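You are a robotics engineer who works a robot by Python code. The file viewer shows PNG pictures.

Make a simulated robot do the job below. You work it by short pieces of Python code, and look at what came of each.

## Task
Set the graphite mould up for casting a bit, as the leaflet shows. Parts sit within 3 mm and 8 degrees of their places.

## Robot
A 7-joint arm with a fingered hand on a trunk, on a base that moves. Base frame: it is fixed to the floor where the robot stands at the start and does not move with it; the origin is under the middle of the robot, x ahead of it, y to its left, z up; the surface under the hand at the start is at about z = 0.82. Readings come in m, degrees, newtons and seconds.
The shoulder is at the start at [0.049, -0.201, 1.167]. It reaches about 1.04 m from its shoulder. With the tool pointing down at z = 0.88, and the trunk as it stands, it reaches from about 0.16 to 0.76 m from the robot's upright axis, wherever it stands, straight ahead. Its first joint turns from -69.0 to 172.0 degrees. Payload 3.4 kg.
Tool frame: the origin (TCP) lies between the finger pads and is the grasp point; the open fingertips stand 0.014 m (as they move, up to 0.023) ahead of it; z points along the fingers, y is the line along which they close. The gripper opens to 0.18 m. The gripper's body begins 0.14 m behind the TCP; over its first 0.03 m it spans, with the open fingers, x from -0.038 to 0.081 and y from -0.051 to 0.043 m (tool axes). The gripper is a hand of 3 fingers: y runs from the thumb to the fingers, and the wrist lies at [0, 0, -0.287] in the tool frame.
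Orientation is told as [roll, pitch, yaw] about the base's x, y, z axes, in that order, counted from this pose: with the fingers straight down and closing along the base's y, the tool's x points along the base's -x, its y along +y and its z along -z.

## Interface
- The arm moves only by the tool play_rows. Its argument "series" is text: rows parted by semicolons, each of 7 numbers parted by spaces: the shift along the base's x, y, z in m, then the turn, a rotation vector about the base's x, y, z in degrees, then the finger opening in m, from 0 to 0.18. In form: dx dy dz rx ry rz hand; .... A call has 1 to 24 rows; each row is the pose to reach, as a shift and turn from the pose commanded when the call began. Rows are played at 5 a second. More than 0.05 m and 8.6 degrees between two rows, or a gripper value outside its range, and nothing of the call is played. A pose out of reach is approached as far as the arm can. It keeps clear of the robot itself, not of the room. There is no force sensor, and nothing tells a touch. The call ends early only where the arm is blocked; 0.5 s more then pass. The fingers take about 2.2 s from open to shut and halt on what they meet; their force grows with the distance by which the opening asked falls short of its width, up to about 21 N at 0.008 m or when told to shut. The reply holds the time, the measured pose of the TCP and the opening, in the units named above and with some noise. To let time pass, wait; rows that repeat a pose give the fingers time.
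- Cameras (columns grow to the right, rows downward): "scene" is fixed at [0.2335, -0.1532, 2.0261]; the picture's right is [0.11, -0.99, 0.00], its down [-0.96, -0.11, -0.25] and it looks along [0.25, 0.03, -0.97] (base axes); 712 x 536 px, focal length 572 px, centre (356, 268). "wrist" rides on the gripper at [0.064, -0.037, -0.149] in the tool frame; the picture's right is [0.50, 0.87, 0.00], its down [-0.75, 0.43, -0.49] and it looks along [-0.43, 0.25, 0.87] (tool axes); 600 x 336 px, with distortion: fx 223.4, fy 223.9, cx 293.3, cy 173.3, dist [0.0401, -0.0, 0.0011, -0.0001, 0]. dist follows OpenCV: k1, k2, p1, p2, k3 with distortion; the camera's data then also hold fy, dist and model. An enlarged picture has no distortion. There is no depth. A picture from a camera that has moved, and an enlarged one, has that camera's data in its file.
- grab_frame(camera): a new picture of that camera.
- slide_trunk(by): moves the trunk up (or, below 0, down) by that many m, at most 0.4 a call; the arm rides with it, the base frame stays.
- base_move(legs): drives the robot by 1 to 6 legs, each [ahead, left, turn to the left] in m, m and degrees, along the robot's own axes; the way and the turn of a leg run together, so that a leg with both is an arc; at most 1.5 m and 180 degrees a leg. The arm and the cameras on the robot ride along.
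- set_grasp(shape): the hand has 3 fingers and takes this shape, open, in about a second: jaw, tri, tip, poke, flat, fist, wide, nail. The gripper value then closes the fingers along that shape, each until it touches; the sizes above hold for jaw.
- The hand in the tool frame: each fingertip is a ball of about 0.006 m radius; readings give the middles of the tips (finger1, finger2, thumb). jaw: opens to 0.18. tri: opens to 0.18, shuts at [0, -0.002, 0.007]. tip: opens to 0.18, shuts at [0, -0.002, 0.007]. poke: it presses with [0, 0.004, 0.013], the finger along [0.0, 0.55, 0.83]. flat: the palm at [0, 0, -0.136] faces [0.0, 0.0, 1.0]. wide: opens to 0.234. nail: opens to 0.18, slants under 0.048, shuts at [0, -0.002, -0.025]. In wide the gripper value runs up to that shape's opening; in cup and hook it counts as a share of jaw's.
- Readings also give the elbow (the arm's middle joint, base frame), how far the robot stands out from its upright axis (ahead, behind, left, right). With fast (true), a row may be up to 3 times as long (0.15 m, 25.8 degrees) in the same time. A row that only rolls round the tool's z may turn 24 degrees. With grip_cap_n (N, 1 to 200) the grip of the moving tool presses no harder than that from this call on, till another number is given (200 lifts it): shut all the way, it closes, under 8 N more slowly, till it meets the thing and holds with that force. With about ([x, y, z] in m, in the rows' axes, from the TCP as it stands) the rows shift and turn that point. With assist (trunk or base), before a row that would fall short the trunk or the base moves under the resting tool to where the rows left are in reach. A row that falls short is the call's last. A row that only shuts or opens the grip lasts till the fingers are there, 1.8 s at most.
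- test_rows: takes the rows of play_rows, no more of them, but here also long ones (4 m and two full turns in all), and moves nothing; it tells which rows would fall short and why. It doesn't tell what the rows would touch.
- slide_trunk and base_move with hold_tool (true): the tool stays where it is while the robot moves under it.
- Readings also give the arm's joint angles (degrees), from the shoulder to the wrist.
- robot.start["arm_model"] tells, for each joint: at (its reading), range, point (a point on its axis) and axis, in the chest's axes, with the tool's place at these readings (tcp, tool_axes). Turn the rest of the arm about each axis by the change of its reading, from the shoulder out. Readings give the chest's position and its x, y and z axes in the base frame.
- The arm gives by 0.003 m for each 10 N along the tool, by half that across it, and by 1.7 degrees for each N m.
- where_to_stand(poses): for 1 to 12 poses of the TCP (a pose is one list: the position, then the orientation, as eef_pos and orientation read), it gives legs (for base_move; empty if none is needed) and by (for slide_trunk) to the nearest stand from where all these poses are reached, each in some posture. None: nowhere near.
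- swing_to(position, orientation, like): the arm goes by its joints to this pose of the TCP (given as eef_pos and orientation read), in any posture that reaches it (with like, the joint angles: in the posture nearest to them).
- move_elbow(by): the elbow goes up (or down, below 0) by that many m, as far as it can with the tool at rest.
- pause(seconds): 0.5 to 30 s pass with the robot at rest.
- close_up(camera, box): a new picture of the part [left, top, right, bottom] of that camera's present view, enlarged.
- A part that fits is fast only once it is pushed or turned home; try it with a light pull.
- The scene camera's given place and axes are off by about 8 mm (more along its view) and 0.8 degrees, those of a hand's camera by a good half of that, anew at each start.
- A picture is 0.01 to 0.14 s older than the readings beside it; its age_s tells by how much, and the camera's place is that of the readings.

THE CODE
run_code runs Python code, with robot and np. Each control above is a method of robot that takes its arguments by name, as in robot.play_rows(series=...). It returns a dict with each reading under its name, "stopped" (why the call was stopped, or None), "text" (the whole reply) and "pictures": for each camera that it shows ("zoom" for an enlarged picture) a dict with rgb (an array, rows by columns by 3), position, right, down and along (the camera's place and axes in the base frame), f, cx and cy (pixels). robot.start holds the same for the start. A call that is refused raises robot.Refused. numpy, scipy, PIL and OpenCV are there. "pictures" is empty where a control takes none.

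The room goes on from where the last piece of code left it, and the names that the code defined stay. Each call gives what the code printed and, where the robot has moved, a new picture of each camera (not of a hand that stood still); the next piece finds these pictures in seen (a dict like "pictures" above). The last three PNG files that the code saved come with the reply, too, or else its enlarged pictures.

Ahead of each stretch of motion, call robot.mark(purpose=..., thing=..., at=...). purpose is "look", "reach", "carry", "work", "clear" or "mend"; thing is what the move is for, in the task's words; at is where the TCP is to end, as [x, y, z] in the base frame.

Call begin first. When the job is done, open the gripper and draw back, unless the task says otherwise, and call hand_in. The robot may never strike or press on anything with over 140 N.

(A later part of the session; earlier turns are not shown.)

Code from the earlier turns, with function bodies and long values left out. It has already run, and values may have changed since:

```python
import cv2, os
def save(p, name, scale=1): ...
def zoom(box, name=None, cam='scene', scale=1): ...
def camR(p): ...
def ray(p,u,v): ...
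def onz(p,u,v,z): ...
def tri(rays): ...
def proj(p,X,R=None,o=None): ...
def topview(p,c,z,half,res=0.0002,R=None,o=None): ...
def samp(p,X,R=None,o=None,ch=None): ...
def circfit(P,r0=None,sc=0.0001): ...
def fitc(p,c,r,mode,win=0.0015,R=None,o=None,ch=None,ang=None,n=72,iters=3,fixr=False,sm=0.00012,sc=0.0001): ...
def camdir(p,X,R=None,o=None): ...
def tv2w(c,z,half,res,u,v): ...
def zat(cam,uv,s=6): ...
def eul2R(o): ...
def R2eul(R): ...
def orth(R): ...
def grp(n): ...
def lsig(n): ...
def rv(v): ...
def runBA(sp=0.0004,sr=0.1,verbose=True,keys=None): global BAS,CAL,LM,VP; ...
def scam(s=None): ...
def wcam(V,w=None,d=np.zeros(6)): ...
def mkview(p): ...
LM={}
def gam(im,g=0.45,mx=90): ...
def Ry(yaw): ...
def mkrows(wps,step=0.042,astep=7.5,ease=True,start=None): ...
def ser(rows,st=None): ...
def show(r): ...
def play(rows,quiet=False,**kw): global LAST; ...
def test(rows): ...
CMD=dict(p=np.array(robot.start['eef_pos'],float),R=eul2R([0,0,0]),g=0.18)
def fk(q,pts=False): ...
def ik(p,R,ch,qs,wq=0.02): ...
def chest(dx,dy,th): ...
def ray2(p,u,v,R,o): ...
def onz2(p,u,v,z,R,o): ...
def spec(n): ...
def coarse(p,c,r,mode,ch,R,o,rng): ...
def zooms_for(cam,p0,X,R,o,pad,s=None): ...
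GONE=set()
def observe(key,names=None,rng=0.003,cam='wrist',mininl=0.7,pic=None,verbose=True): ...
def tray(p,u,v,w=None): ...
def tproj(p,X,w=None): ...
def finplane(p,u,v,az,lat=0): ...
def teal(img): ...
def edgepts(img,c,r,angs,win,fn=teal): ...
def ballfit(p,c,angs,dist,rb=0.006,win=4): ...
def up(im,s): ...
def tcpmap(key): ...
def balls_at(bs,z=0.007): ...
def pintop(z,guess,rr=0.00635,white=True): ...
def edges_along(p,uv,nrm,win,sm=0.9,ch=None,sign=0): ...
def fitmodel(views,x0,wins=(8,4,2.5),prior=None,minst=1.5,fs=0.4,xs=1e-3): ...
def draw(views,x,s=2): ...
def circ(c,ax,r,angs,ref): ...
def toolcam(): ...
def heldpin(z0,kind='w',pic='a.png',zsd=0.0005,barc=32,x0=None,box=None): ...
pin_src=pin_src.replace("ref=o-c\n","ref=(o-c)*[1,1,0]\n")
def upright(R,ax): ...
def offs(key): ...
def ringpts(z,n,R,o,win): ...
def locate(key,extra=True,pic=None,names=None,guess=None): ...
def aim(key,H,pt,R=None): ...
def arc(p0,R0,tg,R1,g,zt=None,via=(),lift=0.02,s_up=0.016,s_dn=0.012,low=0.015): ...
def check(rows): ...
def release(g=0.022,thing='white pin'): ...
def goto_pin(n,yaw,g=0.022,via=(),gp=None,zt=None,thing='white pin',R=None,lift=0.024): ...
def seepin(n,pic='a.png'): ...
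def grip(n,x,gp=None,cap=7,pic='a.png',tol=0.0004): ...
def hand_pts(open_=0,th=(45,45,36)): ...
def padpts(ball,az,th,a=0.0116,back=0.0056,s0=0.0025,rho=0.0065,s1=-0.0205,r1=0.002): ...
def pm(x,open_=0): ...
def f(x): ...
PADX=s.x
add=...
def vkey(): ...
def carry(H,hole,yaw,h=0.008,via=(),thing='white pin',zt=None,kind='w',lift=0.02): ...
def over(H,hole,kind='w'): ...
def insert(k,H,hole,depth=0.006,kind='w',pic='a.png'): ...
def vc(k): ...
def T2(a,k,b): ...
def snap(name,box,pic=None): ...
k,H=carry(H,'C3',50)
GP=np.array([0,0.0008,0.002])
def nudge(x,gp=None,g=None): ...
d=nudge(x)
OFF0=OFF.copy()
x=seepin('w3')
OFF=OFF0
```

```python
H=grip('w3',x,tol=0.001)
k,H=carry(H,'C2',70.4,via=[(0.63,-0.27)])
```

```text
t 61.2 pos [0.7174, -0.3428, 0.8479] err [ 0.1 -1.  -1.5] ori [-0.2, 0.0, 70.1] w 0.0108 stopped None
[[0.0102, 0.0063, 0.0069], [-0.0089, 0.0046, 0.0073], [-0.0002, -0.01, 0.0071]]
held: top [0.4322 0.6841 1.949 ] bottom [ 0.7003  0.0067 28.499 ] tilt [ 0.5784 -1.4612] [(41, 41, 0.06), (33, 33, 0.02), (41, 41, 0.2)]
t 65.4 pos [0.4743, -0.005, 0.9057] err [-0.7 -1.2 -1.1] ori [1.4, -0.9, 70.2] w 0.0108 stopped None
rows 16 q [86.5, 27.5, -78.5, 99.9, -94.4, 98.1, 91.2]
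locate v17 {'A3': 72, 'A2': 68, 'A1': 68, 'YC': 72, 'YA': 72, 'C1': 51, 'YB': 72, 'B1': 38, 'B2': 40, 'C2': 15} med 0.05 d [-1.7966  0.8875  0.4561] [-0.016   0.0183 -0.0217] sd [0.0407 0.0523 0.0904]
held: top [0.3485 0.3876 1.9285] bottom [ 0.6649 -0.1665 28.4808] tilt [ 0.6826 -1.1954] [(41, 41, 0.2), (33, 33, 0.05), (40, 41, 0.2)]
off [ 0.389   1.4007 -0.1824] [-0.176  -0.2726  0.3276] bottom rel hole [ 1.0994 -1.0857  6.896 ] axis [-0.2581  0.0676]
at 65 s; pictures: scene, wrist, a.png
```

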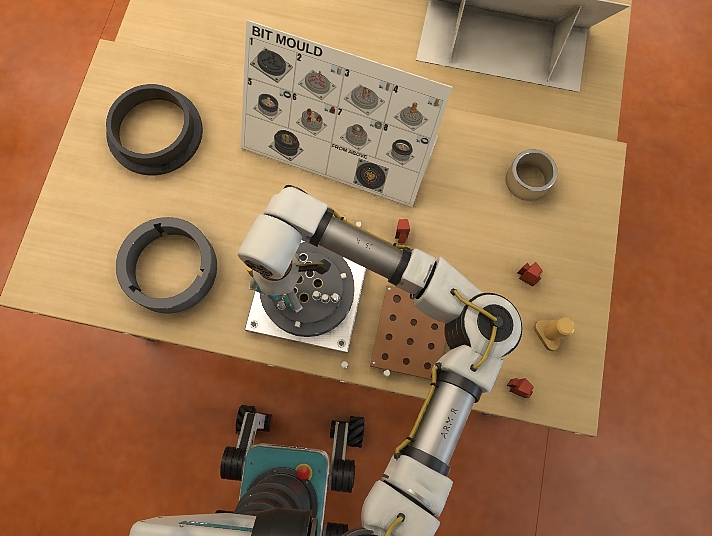

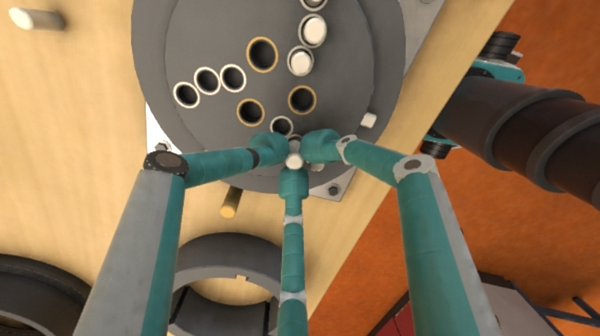

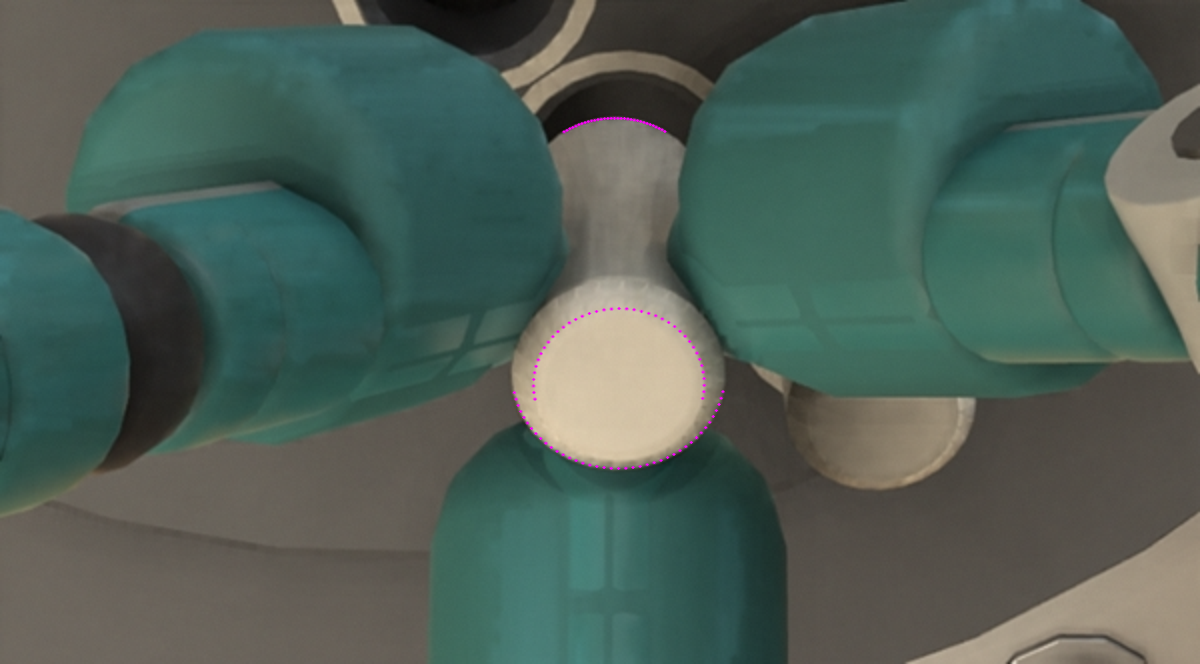

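```python
insert(k,H,'C2',depth=0.0055)
```

```text
t 66.7 pos [0.473, -0.0017, 0.8944] err [-0.9  1.  -0. ] ori [1.4, -0.9, 70.2] w 0.0108 stopped None
locate v18 {'A3': 72, 'A2': 68, 'A1': 68, 'YC': 72, 'YA': 72, 'C1': 46, 'YB': 72, 'B1': 37, 'B2': 39, 'C2': 12} med 0.05 d [-1.6784  0.6901  0.0569] [ 0.0058 -0.003  -0.0757] sd [0.03   0.0385 0.0904]
top in tool moved [ 0.0108 -0.0229  0.    ] off [ 0.4588  1.3334 -0.6239] top rel hole [ 0.067   0.017  21.5008] depth 5.1
at 67 s; pictures: scene, wrist, a.png
```

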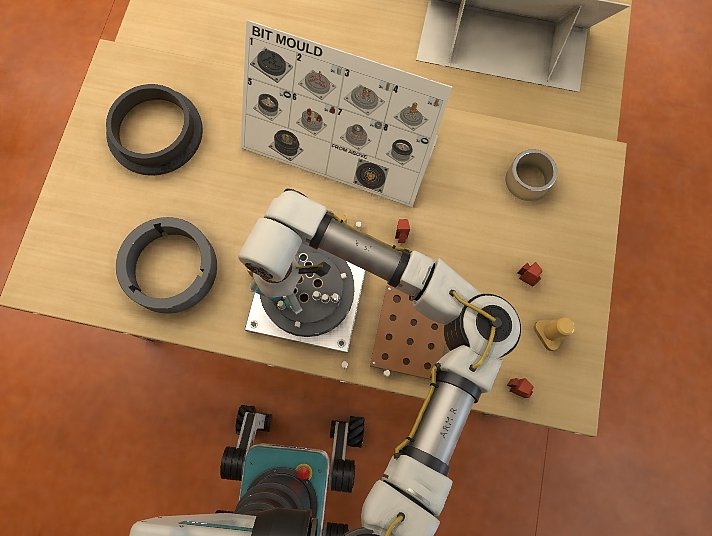

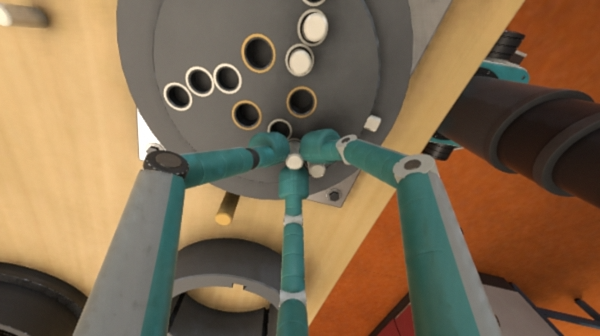

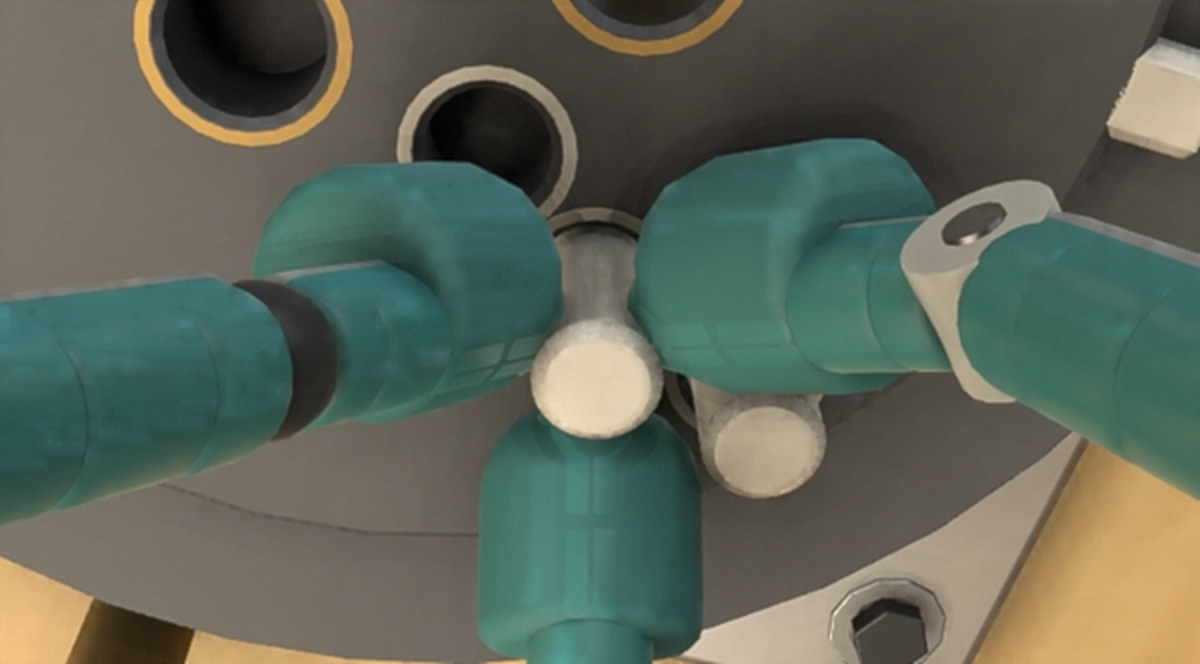

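```python
release()
OFF=np.array([0.0003,0.0008,0.0002])
goto_pin('w1',40)
x=seepin('w1')
```

```text
t 70.5 pos [0.6789, -0.0528, 0.8496] err [ 0.5 -1.   1.2] ori [0.1, -0.2, 40.2] w 0.0231 stopped None
rows 11 q [85.8, 19.0, -79.9, 57.7, -101.0, 91.4, 87.7]
pin in tool [-1.273   1.1646  3.01  ] expected [-0.   0.8  2. ] [(41, 41, 0.19), (37, 41, 0.22), (34, 34, 0.02)]
at 71 s; pictures: scene, wrist, a.png
```

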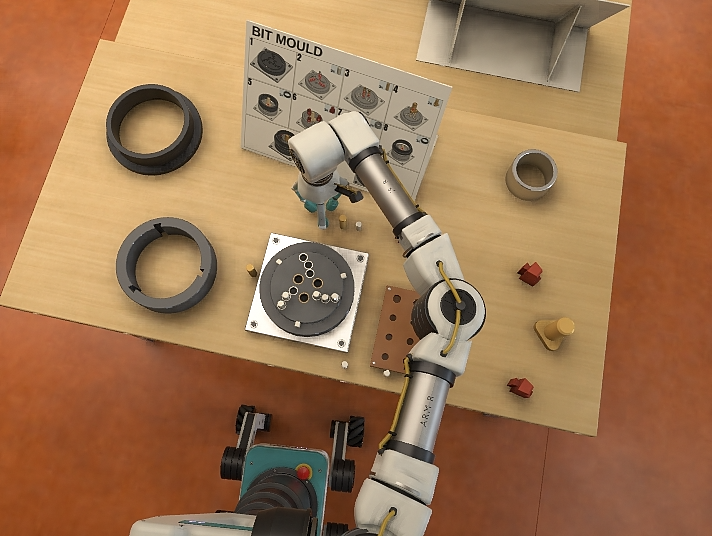

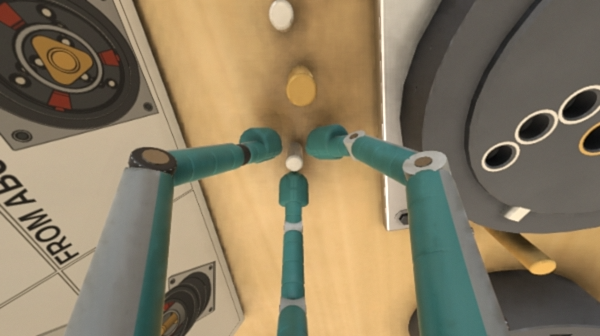

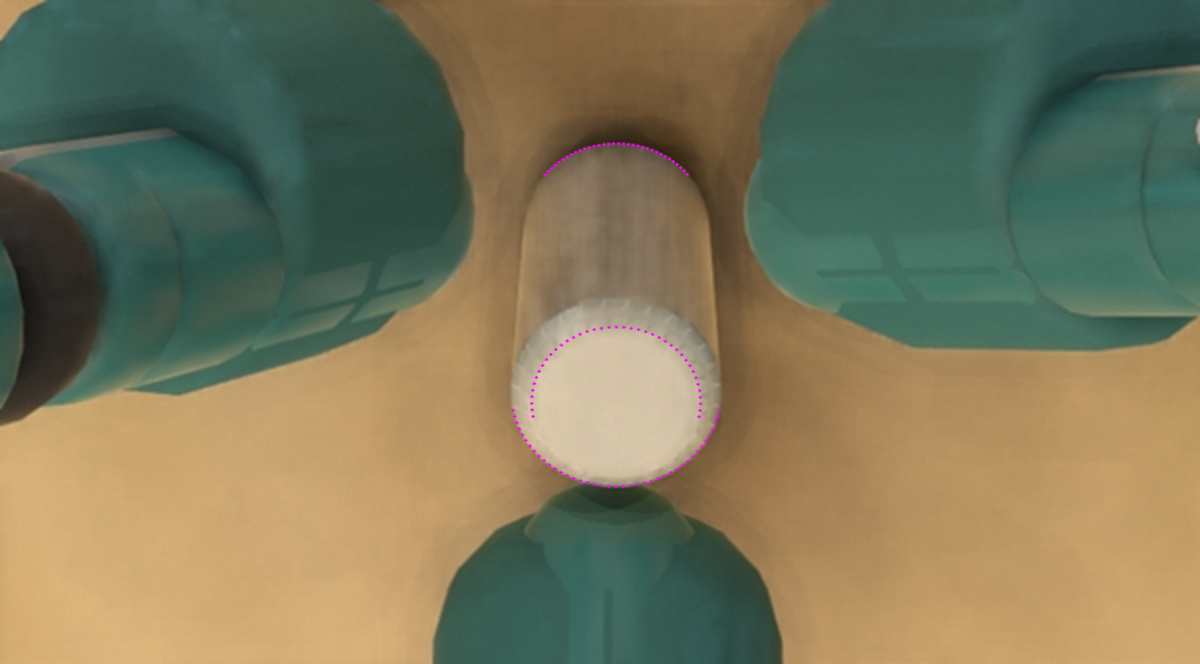

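```python
zoom([0,0,180,150],'b.png',cam='wrist',scale=2)
def grip(n,x,gp=None,cap=7,pic='a.png',tol=0.0007):
    gp=GP if gp is None else gp; d=CMD['R']@(x-gp); rows=[]; z=x[2]
    if np.linalg.norm(d[:2])>tol: rows=[(CMD['p']+d,CMD['R'],CMD['g']-0.004)]; z=gp[2]
    rows.append(((rows[0][0] if rows else CMD['p']).copy(),CMD['R'],0.0))
    r=play(rows,grip_cap_n=cap); print(r['fingertips']); GONE.add(n)
    return heldpin(z-0.0004,n[0],pic=pic,zsd=0.0001)
H=grip('w1',x)
OFFM=np.array([0.0008,0.001,-0.0005])
k,H=carry(H,'C1',46.3)
```

```text
t 71.7 pos [0.6795, -0.0505, 0.8479] err [0.4 0.2 0.5] ori [0.1, -0.2, 40.2] w 0.0113 stopped None
[[0.0101, 0.0053, 0.0071], [-0.0075, 0.0058, 0.0072], [-0.0001, -0.011, 0.0069]]
held: top [ 1.2836 -0.4015  0.8344] bottom [ 0.443   0.0731 27.3769] tilt [-1.8134  1.0238] [(41, 41, 0.02), (33, 33, 0.03), (40, 41, 0.19)]
t 74.3 pos [0.4883, -0.0154, 0.9064] err [ 0.4 -0.4 -0.1] ori [-1.2, 1.5, 46.2] w 0.0118 stopped None
rows 10 q [87.0, 26.5, -78.8, 98.1, -96.4, 100.7, 114.2]
locate v19 {'A3': 36, 'A2': 68, 'A1': 68, 'YA': 72, 'C1': 19, 'YB': 72, 'B1': 40, 'B2': 49, 'B3': 43} med 0.05 d [-1.0685 -0.5214  1.1172] [ 0.0076 -0.0443  0.0203] sd [0.0471 0.0516 0.0964]
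held: top [1.0309 0.1367 0.8219] bottom [ 0.4293  0.0741 27.375 ] tilt [-1.2978 -0.1351] [(41, 41, 0.18), (33, 33, 0.02), (37, 41, 0.21)]
off [0.5943 0.892  0.026 ] [0.0105 0.022  0.2457] bottom rel hole [0.3648 0.0669 7.475 ] axis [ 0.8    -1.2863]
at 74 s; pictures: scene, wrist, b.png, a.png
```

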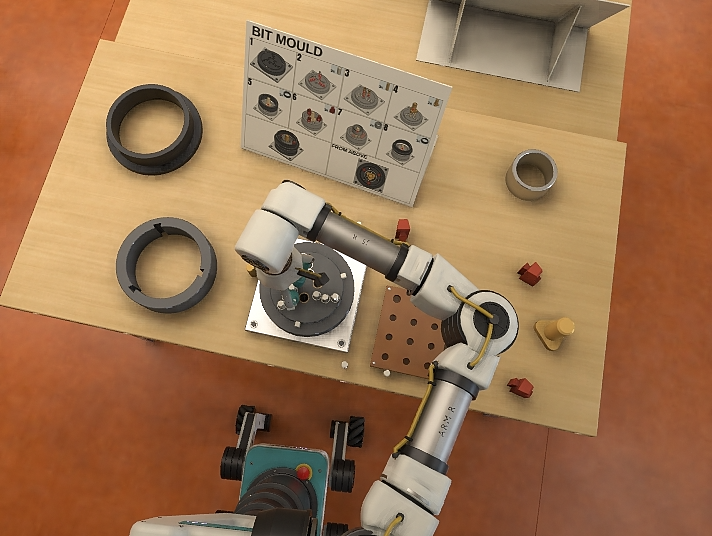

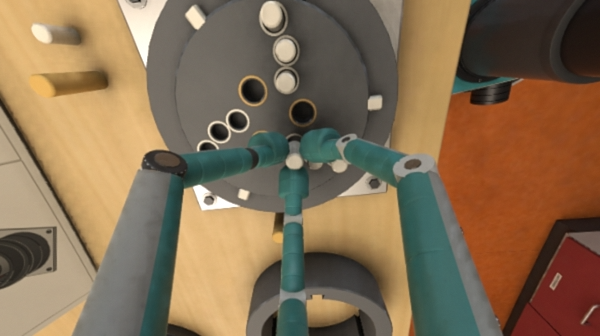

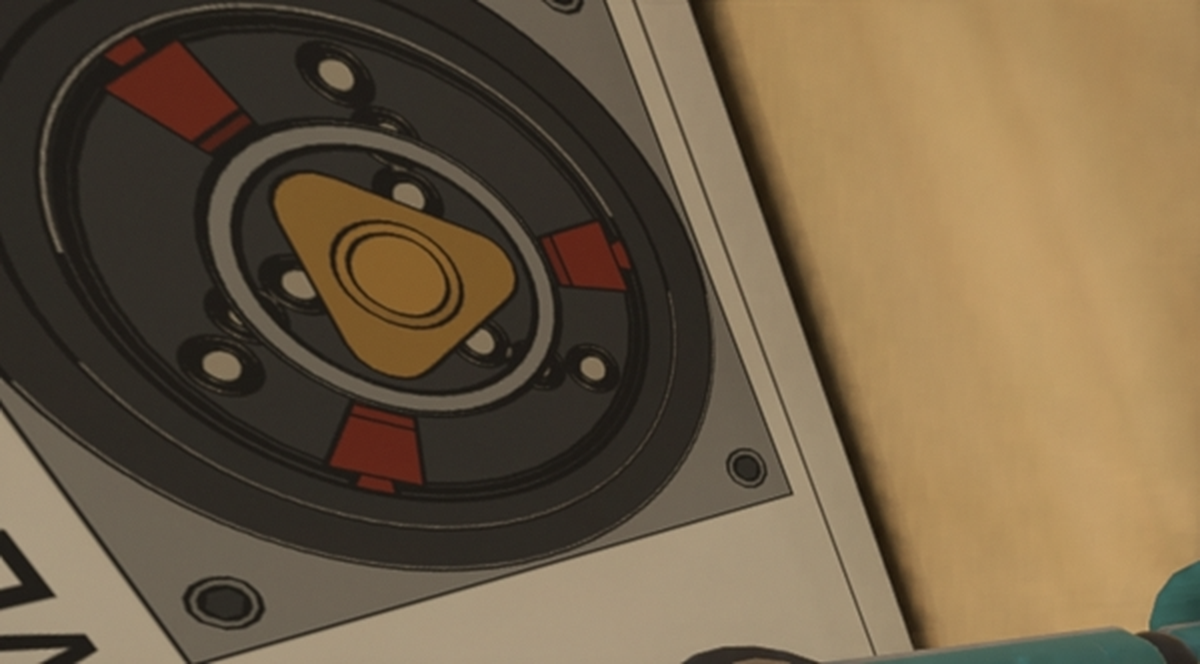

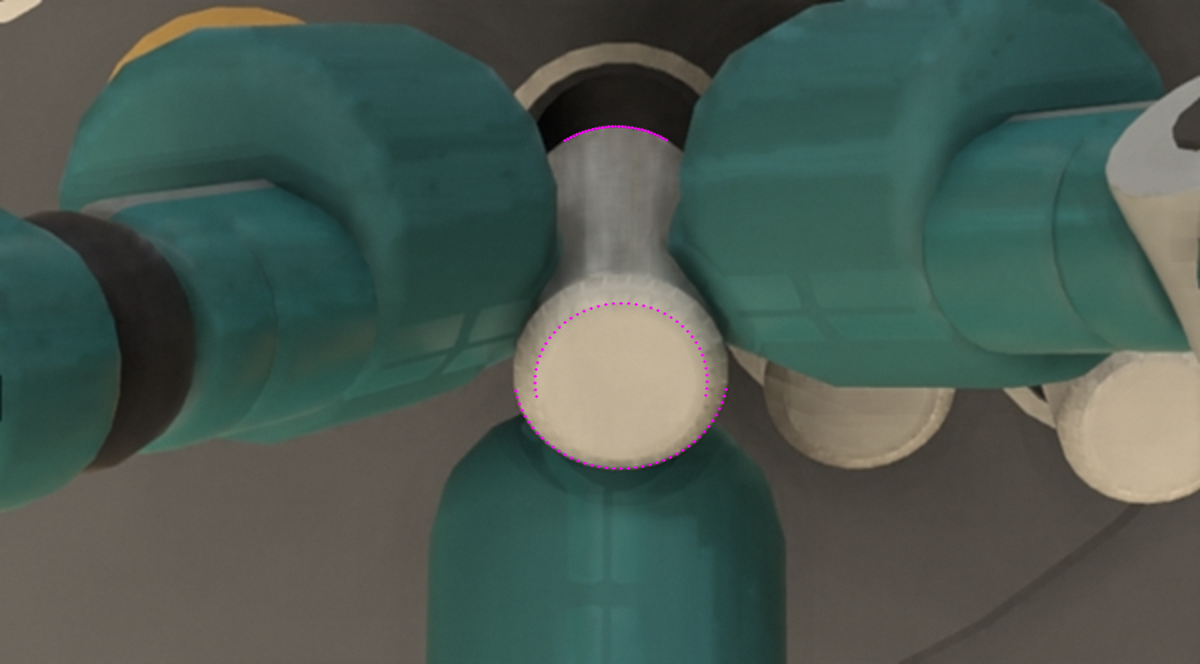

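```python
exec(add[add.index('def insert'):].replace("tilt>1.2","tilt>2.0"))
insert(k,H,'C1',depth=0.0055)
```

```text
t 76.0 pos [0.4867, -0.0142, 0.8941] err [-0.9  0.9  0.6] ori [-1.2, 1.5, 46.2] w 0.0117 stopped None
locate v20 {'A3': 22, 'A2': 68, 'A1': 68, 'YA': 72, 'C1': 10, 'YB': 67, 'B1': 39, 'C3': 12, 'B2': 44, 'B3': 42} med 0.05 d [-1.3532 -0.425  -1.0845] [ 0.0025 -0.019   0.0784] sd [0.0325 0.0361 0.0894]
top in tool moved [0.0371 0.0977 0.    ] off [ 1.1203  1.1586 -0.5013] top rel hole [-0.9927  0.3694 21.5773] depth 5.0
at 76 s; pictures: scene, wrist, a.png
```

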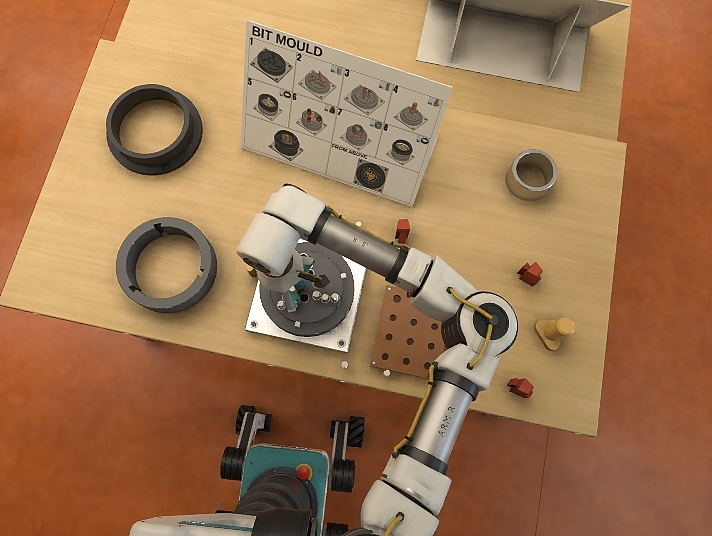

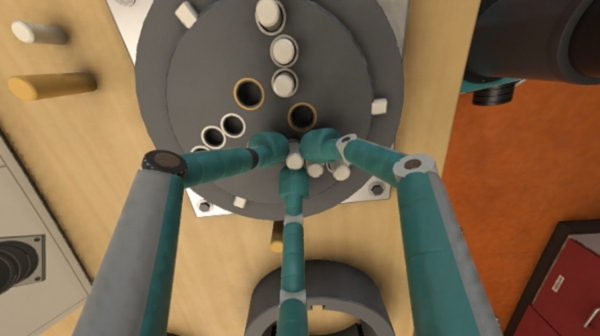

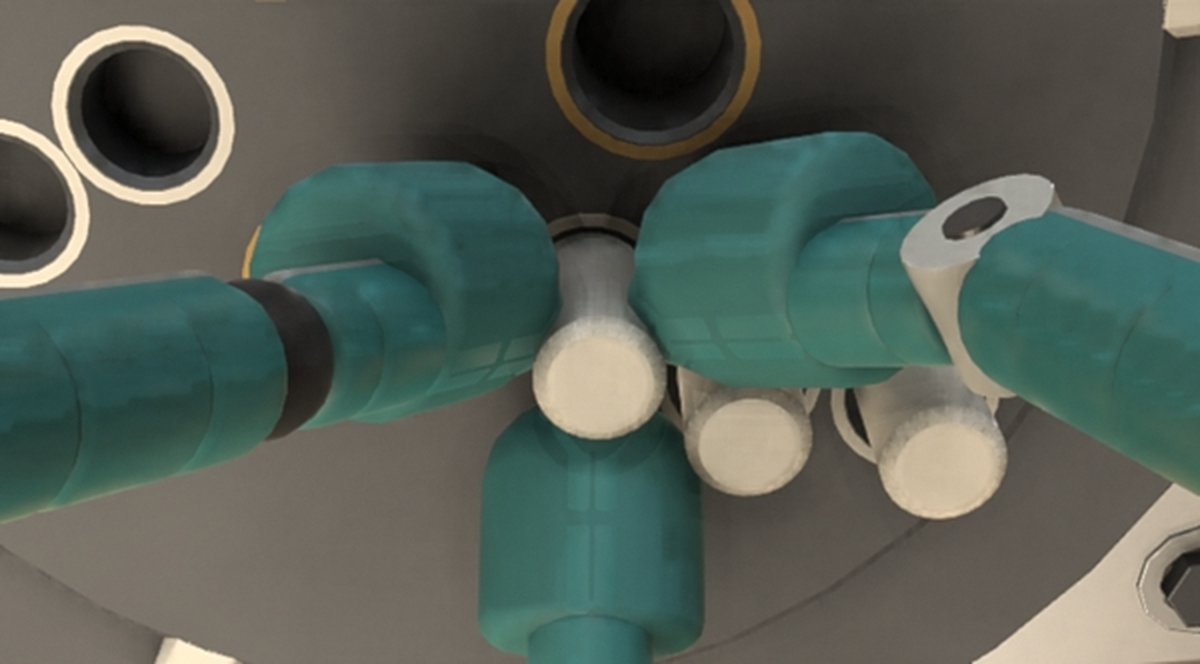

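```python
Rs,os_=scam(); zr=zoom([345,345,445,400]); zR=LM['R0'][2]
t=topview(zr,LM['w7'],zR,0.04,0.0001,Rs,os_).copy(); cv2.circle(t,(400,400),65,(255,0,0),1); save(t,'a.png')
u=LM['R11']-LM['R9']; u/=np.linalg.norm(u); nrm=np.array([-u[1],u[0],0]); print(u,nrm,np.degrees(np.arctan2(nrm[1],nrm[0])))
c0=LM['w7']+nrm*0.008; c0[2]=zR
ss=np.r_[np.linspace(-0.025,-0.012,8),np.linspace(0.012,0.06,20)]
x,info=fitmodel([(zr,Rs,os_,lambda x:(c0+nrm*x[0]+u*ss[:,None],np.tile(u,(len(ss),1))))],[0.0],wins=(8,3)); print(x,info); EDGE=0.008+x[0]; print('edge',EDGE)
```

```text
[-0.1112 -0.9938  0.    ] [ 0.9938 -0.1112  0.    ] -6.3856021086522565
[0.0006] [(28, 28, 0.01)]
edge 0.008570137480298784
at 76 s; pictures: a.png
```

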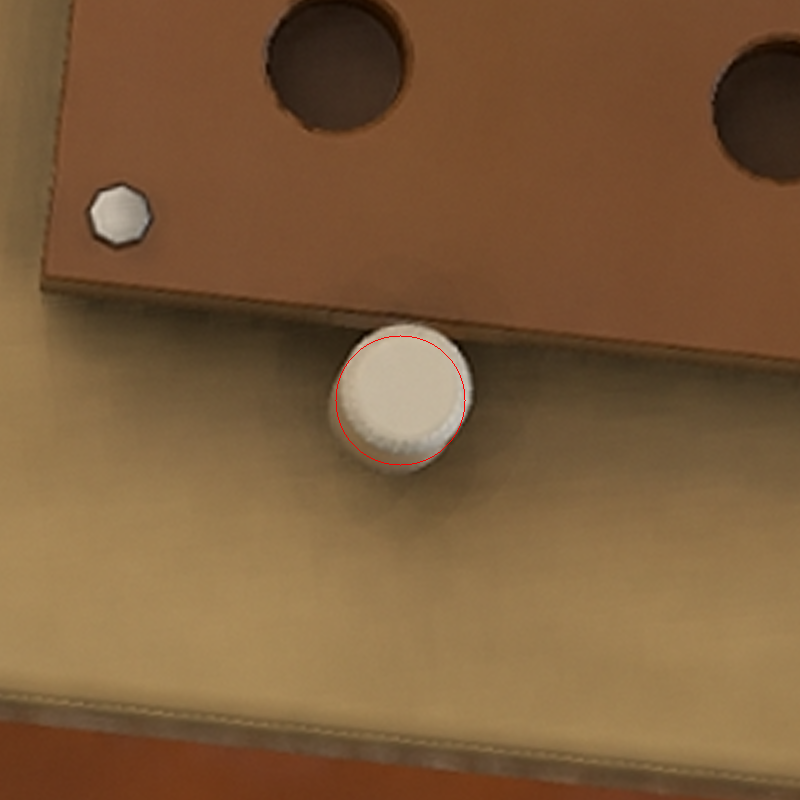

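```python
print(LM['w7'],zR)
axis=np.cross([0,0,1.],nrm)   # leaning about it
for op in (0.0,0.006):
  Pp=np.vstack(pm(PADX,op))
  for lean in (0,5,10,15):
    s_=''
    for yaw in range(24,150,15):
        R=rv(-axis*np.radians(lean))@Ry(yaw)
        # ball centre plane 3.5 mm under the top rim, on the pin's axis
        pc=LM['w7']-[0,0,0.0035]; X=(Pp-[0,0.0005,0.007])@R.T+pc
        dn=EDGE-(X-LM['w7'])@nrm; dz=X[:,2]-zR
        s_+=' %d:%.1f'%(yaw,np.maximum(dn,dz).min()*1e3)
    print(op,lean,s_, (R@[0,0,1]).round(2))
```

```text
[ 0.3412 -0.2271  0.8462] 0.8350100818250052
0.0 0  24:-3.6 39:-2.2 54:-1.9 69:-1.9 84:-1.9 99:-1.9 114:-1.9 129:-2.6 144:-3.6 [ 0.  0. -1.]
0.0 5  24:-2.9 39:-2.0 54:-0.5 69:-0.3 84:-0.3 99:-0.3 114:-0.5 129:-2.2 144:-2.9 [ 0.09 -0.01 -1.  ]
0.0 10  24:-2.2 39:-1.8 54:-0.1 69:1.2 84:1.3 99:1.2 114:-0.3 129:-1.8 144:-2.1 [ 0.17 -0.02 -0.98]
0.0 15  24:-1.4 39:-1.4 54:-0.0 69:2.0 84:2.9 99:1.7 114:-0.3 129:-1.3 144:-1.3 [ 0.26 -0.03 -0.97]
0.006 0  24:-4.0 39:-2.7 54:-1.9 69:-1.9 84:-1.9 99:-1.9 114:-1.9 129:-3.1 144:-4.0 [ 0.  0. -1.]
0.006 5  24:-2.8 39:-2.5 54:-0.1 69:0.2 84:0.2 99:0.2 114:-0.5 129:-2.5 144:-2.8 [ 0.09 -0.01 -1.  ]
0.006 10  24:-1.7 39:-2.0 54:-0.1 69:2.2 84:2.4 99:2.2 114:-0.3 129:-1.9 144:-1.6 [ 0.17 -0.02 -0.98]
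0.006 15  24:-0.6 39:-1.4 54:-0.1 69:2.9 84:4.4 99:2.6 114:-0.3 129:-1.6 144:-0.5 [ 0.26 -0.03 -0.97]
at 76 s; pictures: none, as the robot has not moved
```

```python
R7=rv(-axis*np.radians(8))@Ry(84); a7=R7.T@[0,0,-1.]; gp7=np.array([0,0.0006,0.007])-a7*0.0038; print(a7,gp7)
release()
OFF=np.array([0.0013,0.0005,0.0002])
goto_pin('w7',84,R=R7,gp=gp7)
x=seepin('w7')
observe(vkey(),[n for n in LM if grp(n)=='r']+['w6'],rng=0.003)
zoom([270,255,350,320],'c.png',scale=1.0)
```

```text
[-0.0009  0.1392  0.9903] [0.     0.0001 0.0032]
t 80.2 pos [0.3419, -0.2278, 0.8497] err [-0.2 -1.3  0.1] ori [-8.4, 0.2, 84.1] w 0.0229 stopped None
rows 12 q [80.4, 71.9, -82.6, 139.0, -105.6, 87.2, 72.9]
pin in tool [-1.641   0.8834  4.7635] expected [0.0036 0.0712 3.237 ] [(41, 41, 0.2), (38, 41, 0.36), (34, 34, 0.38)]
R0(2.6,0.6) R3(2.1,0.6) R4(2.2,0.2) R7(1.8,0.3) R10(1.6,0.0) R6(1.8,0.6) [R9] R11(1.5,-0.0) w6(1.3,1.4)
at 80 s; pictures: scene, wrist, a.png, c.png
```

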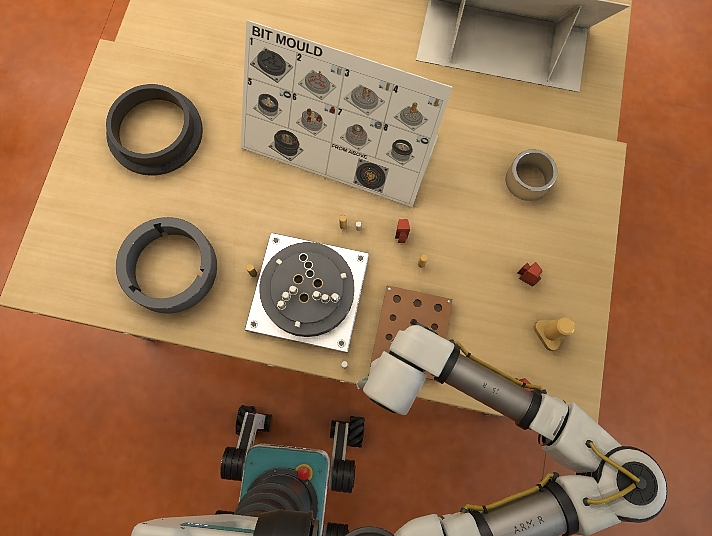

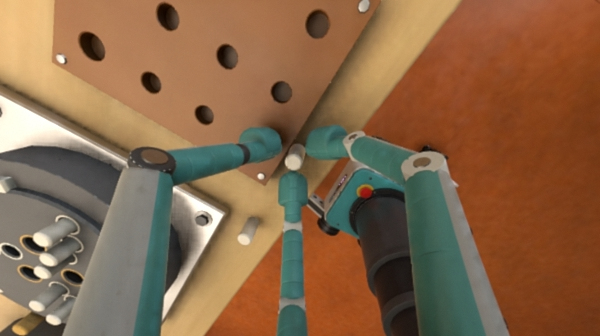

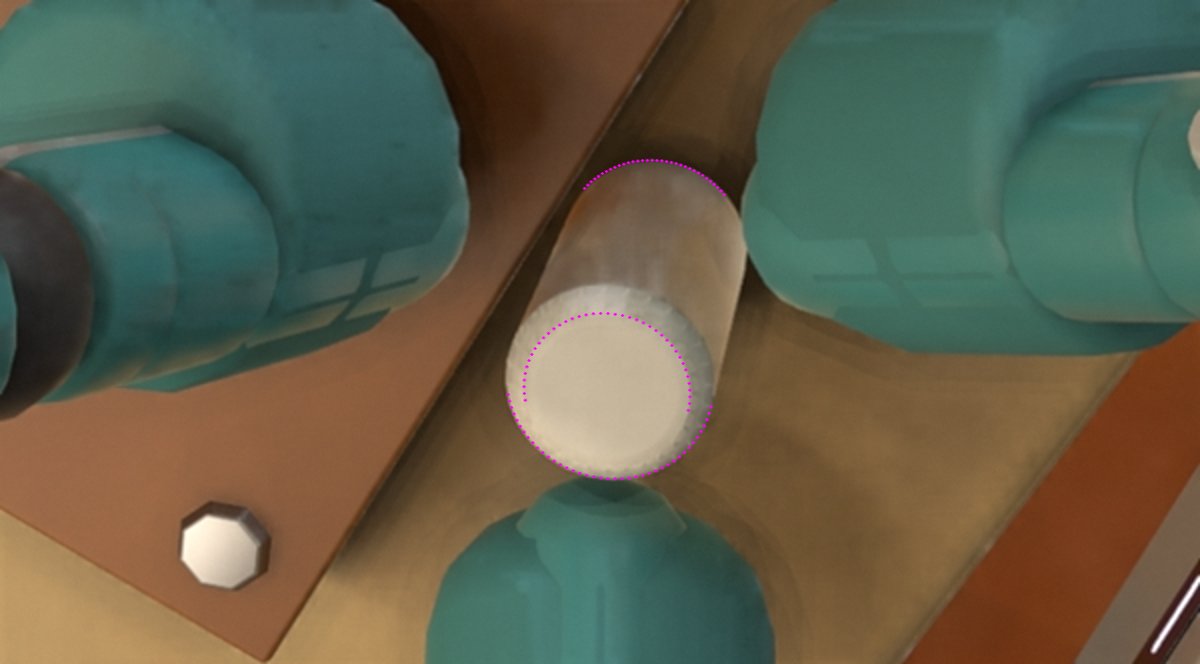

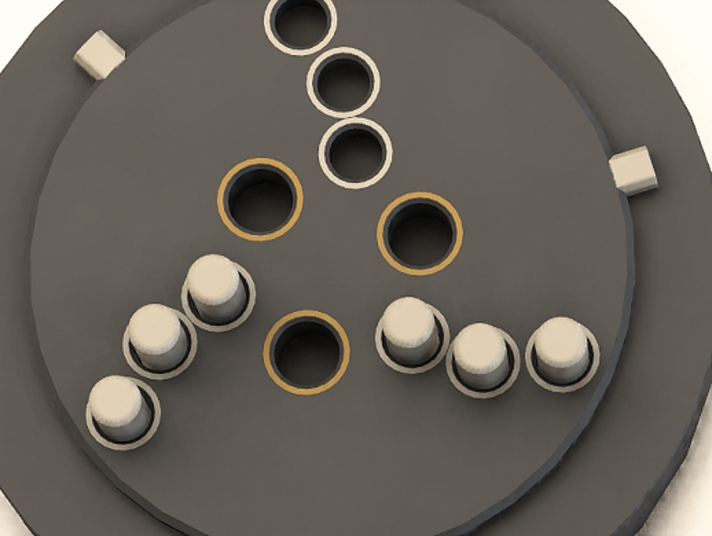

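```python
d=nudge(x,gp7-[0,0,0.0002],0.018); OFF0=OFF.copy(); OFF=OFF+d
x=seepin('w7',pic='b.png'); OFF=OFF0
assert np.linalg.norm((x-gp7)[:2])<0.001 and x[2]<0.0038
r=play([(CMD['p'].copy(),CMD['R'],0.0)],grip_cap_n=7); print(r['fingertips']); GONE.add('w7')
pin_src=pin_src.replace("np.arange(-0.14,0.141,0.01)","np.arange(-0.2,0.201,0.01)"); exec(pin_src)
H=heldpin(x[2]-0.0003,zsd=0.0001)
```

```text
t 81.0 pos [0.342, -0.2248, 0.849] err [0.3 0.  1.2] ori [-8.4, 0.1, 84.1] w 0.0193 stopped None
pin in tool [0.0138 0.1503 3.446 ] expected [0.0036 0.0712 3.237 ] [(41, 41, 0.21), (41, 41, 0.38), (33, 34, 0.41)]
t 82.0 pos [0.342, -0.2248, 0.849] err [0.3 0.  1.2] ori [-8.4, 0.1, 84.1] w 0.0103 stopped None
[[0.0094, 0.0053, 0.0066], [-0.0098, 0.0047, 0.0081], [0.0, -0.0098, 0.0066]]
held: top [0.2162 0.0295 2.2034] bottom [ 0.0237  2.3111 28.6645] tilt [-0.4153  4.9219] [(41, 41, 0.01), (30, 33, 0.04), (40, 41, 0.17)]
at 82 s; pictures: scene, wrist, b.png, a.png
```

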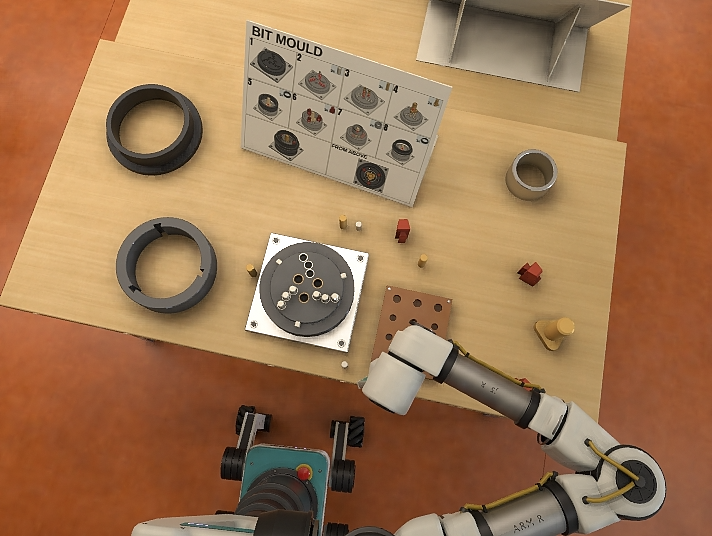

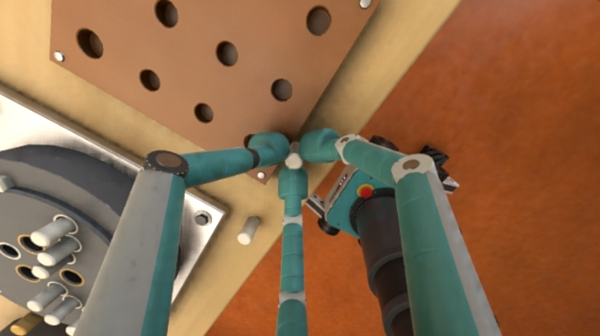

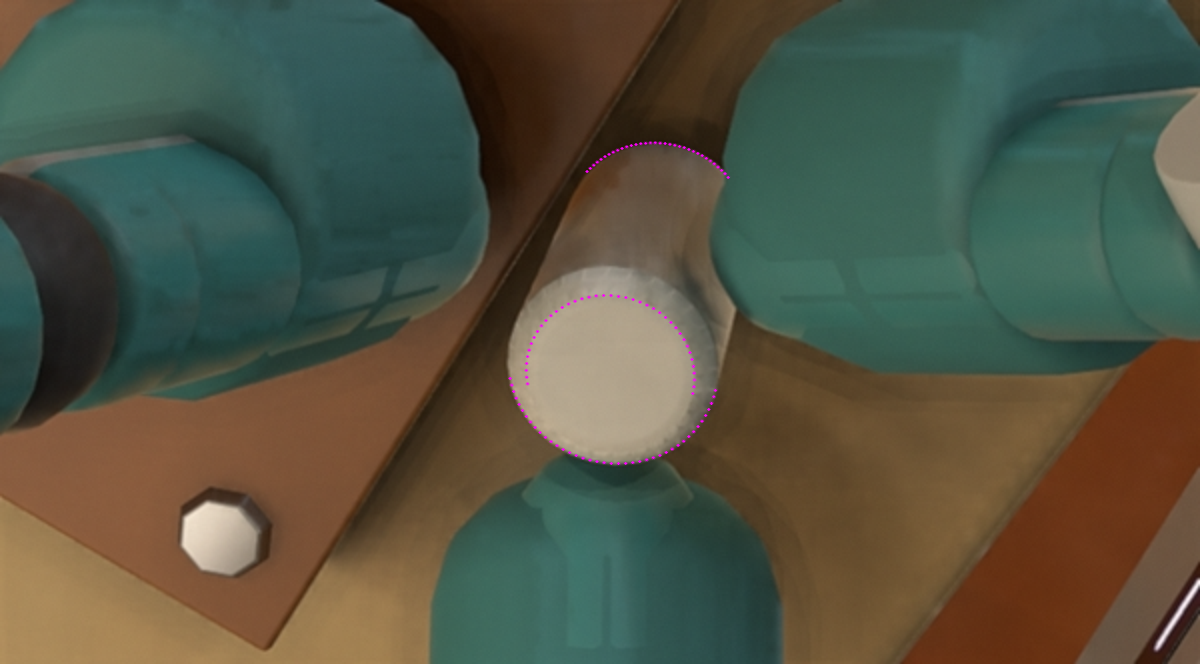

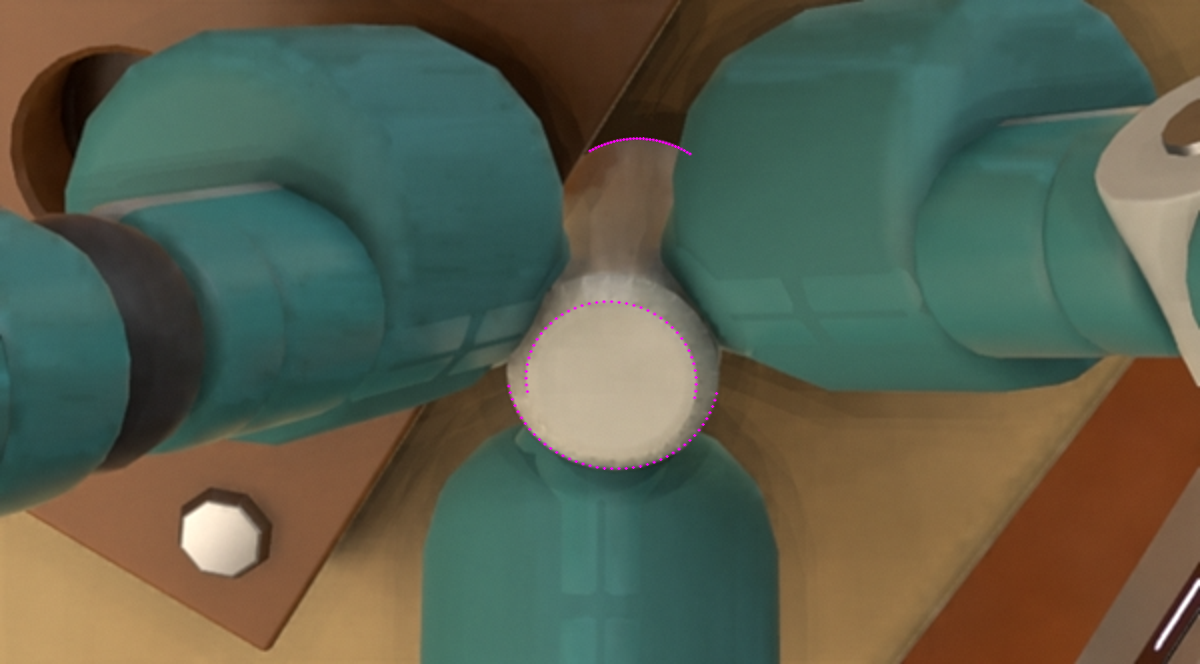

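```python
H['ax']=H['ax']*[1,0.8,1]; H['ax']/=np.linalg.norm(H['ax']); H['bot']=H['top']+H['ax']*0.02656
k,H=carry(H,'A1',86)
```

```text
t 85.0 pos [0.5274, -0.0455, 0.9077] err [-0.2  0.2 -0.2] ori [-4.1, 0.5, 86.1] w 0.0109 stopped None
rows 12 q [87.9, 31.2, -79.7, 97.5, -98.9, 96.6, 68.9]
locate v22 {'A3': 22, 'A2': 11, 'A1': 19, 'YC': 21, 'YA': 28, 'C1': 49, 'C2': 29, 'YB': 67, 'C3': 32, 'B2': 41, 'B3': 46} med 0.05 d [-2.5772  1.0056  1.2473] [ 0.0386  0.0076 -0.0047] sd [0.0511 0.0549 0.0877]
held: top [0.0005 0.4047 2.1958] bottom [-0.0061  2.1328 28.6996] tilt [-0.0143  3.728 ] [(41, 41, 0.04), (33, 33, 0.02), (39, 41, 0.17)]
off [ 1.2921  0.4249 -0.8704] [ 0.119  -0.0119  0.0816] bottom rel hole [-0.6197  0.5136  8.3519] axis [ 0.4747 -0.6347]
at 85 s; pictures: scene, wrist, a.png
```

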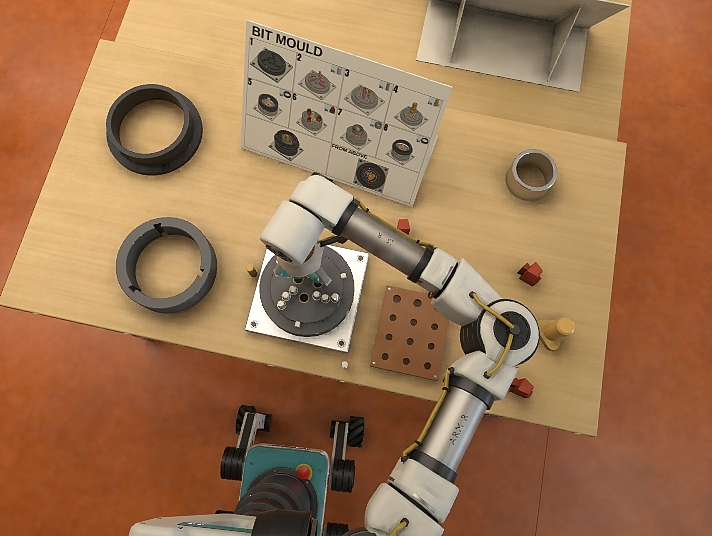

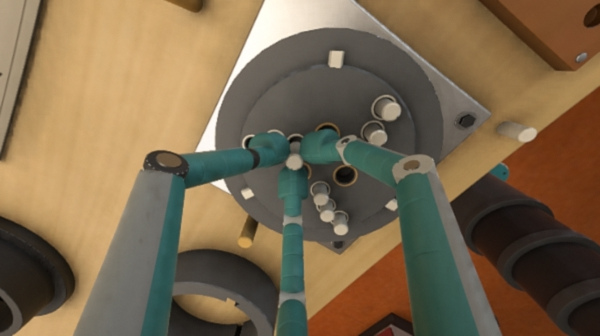

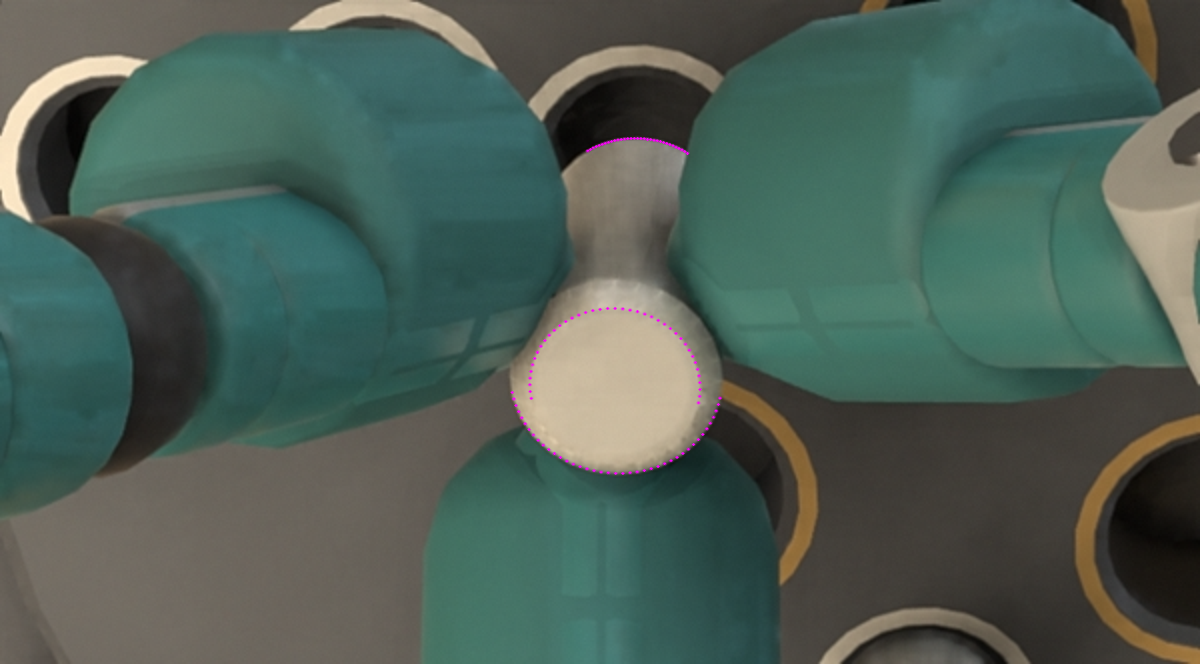

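```python
insert(k,H,'A1',depth=0.0062)
```

```text
t 86.6 pos [0.528, -0.0451, 0.8935] err [-0.2  1.1  0.2] ori [-4.1, 0.4, 86.1] w 0.0105 stopped None
locate v23 {'A3': 11, 'A1': 11, 'YC': 14, 'C1': 49, 'C2': 26, 'YB': 72, 'C3': 31, 'B2': 35, 'B3': 46} med 0.05 d [-1.3818  0.7337  0.4665] [0.0462 0.0009 0.0289] sd [0.044  0.0492 0.1091]
top in tool moved [0.0268 0.1323 0.    ] off [ 0.7592  0.8278 -0.9119] top rel hole [ 0.1823 -0.1223 20.3889] depth 6.2
at 87 s; pictures: scene, wrist, a.png
```

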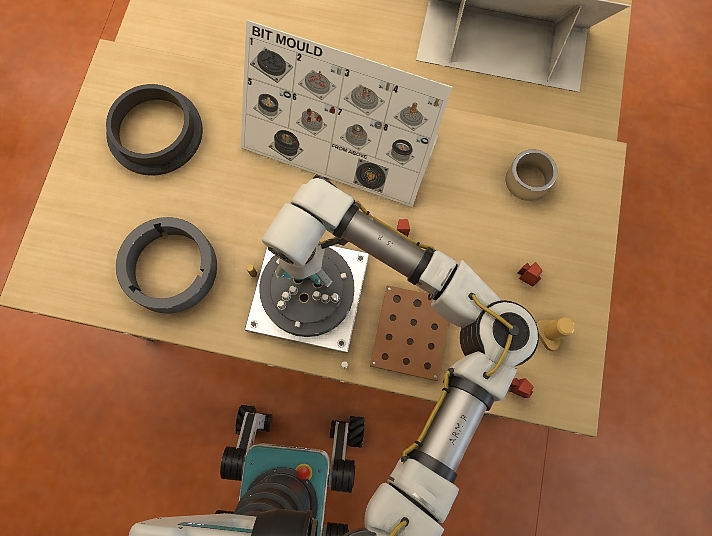

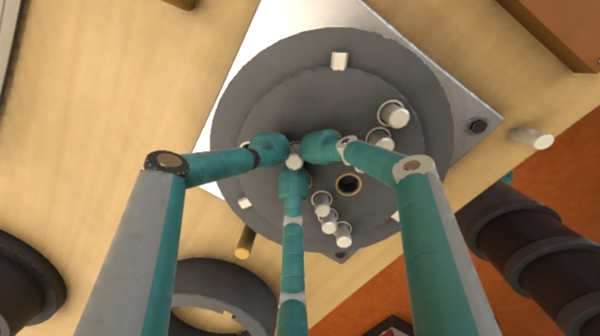

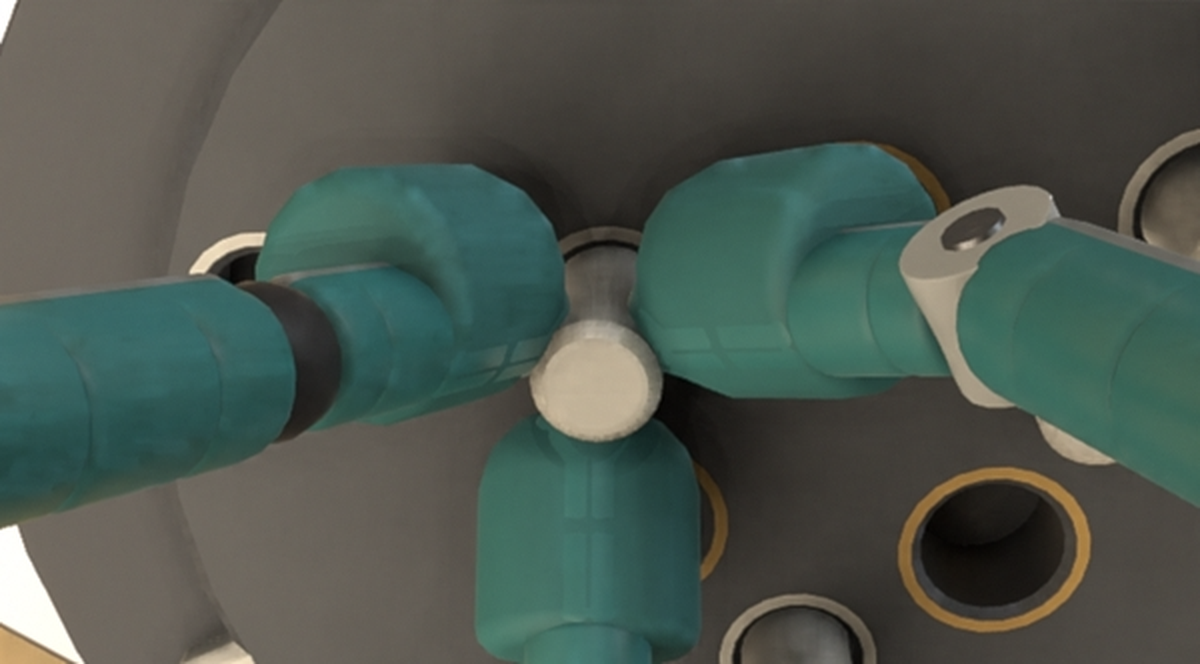

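```python
release()
OFF=np.array([0.0010,0.0008,-0.0006])
print(LM['w2'],LM['y1'])
goto_pin('w2',117)
x=seepin('w2')
```

```text
[ 0.6551 -0.1371  0.8462] [ 0.6563 -0.102   0.8725]
t 90.5 pos [0.6572, -0.1367, 0.8487] err [ 0.4 -0.7  1.1] ori [-0.1, 0.1, 117.1] w 0.0226 stopped None
rows 11 q [85.0, 30.8, -81.2, 67.7, -99.3, 90.5, 9.1]
pin in tool [-1.51    0.5595  2.2395] expected [-0.   0.8  2. ] [(41, 41, 0.15), (39, 41, 0.4), (34, 34, 0.22)]
at 90 s; pictures: scene, wrist, a.png
```

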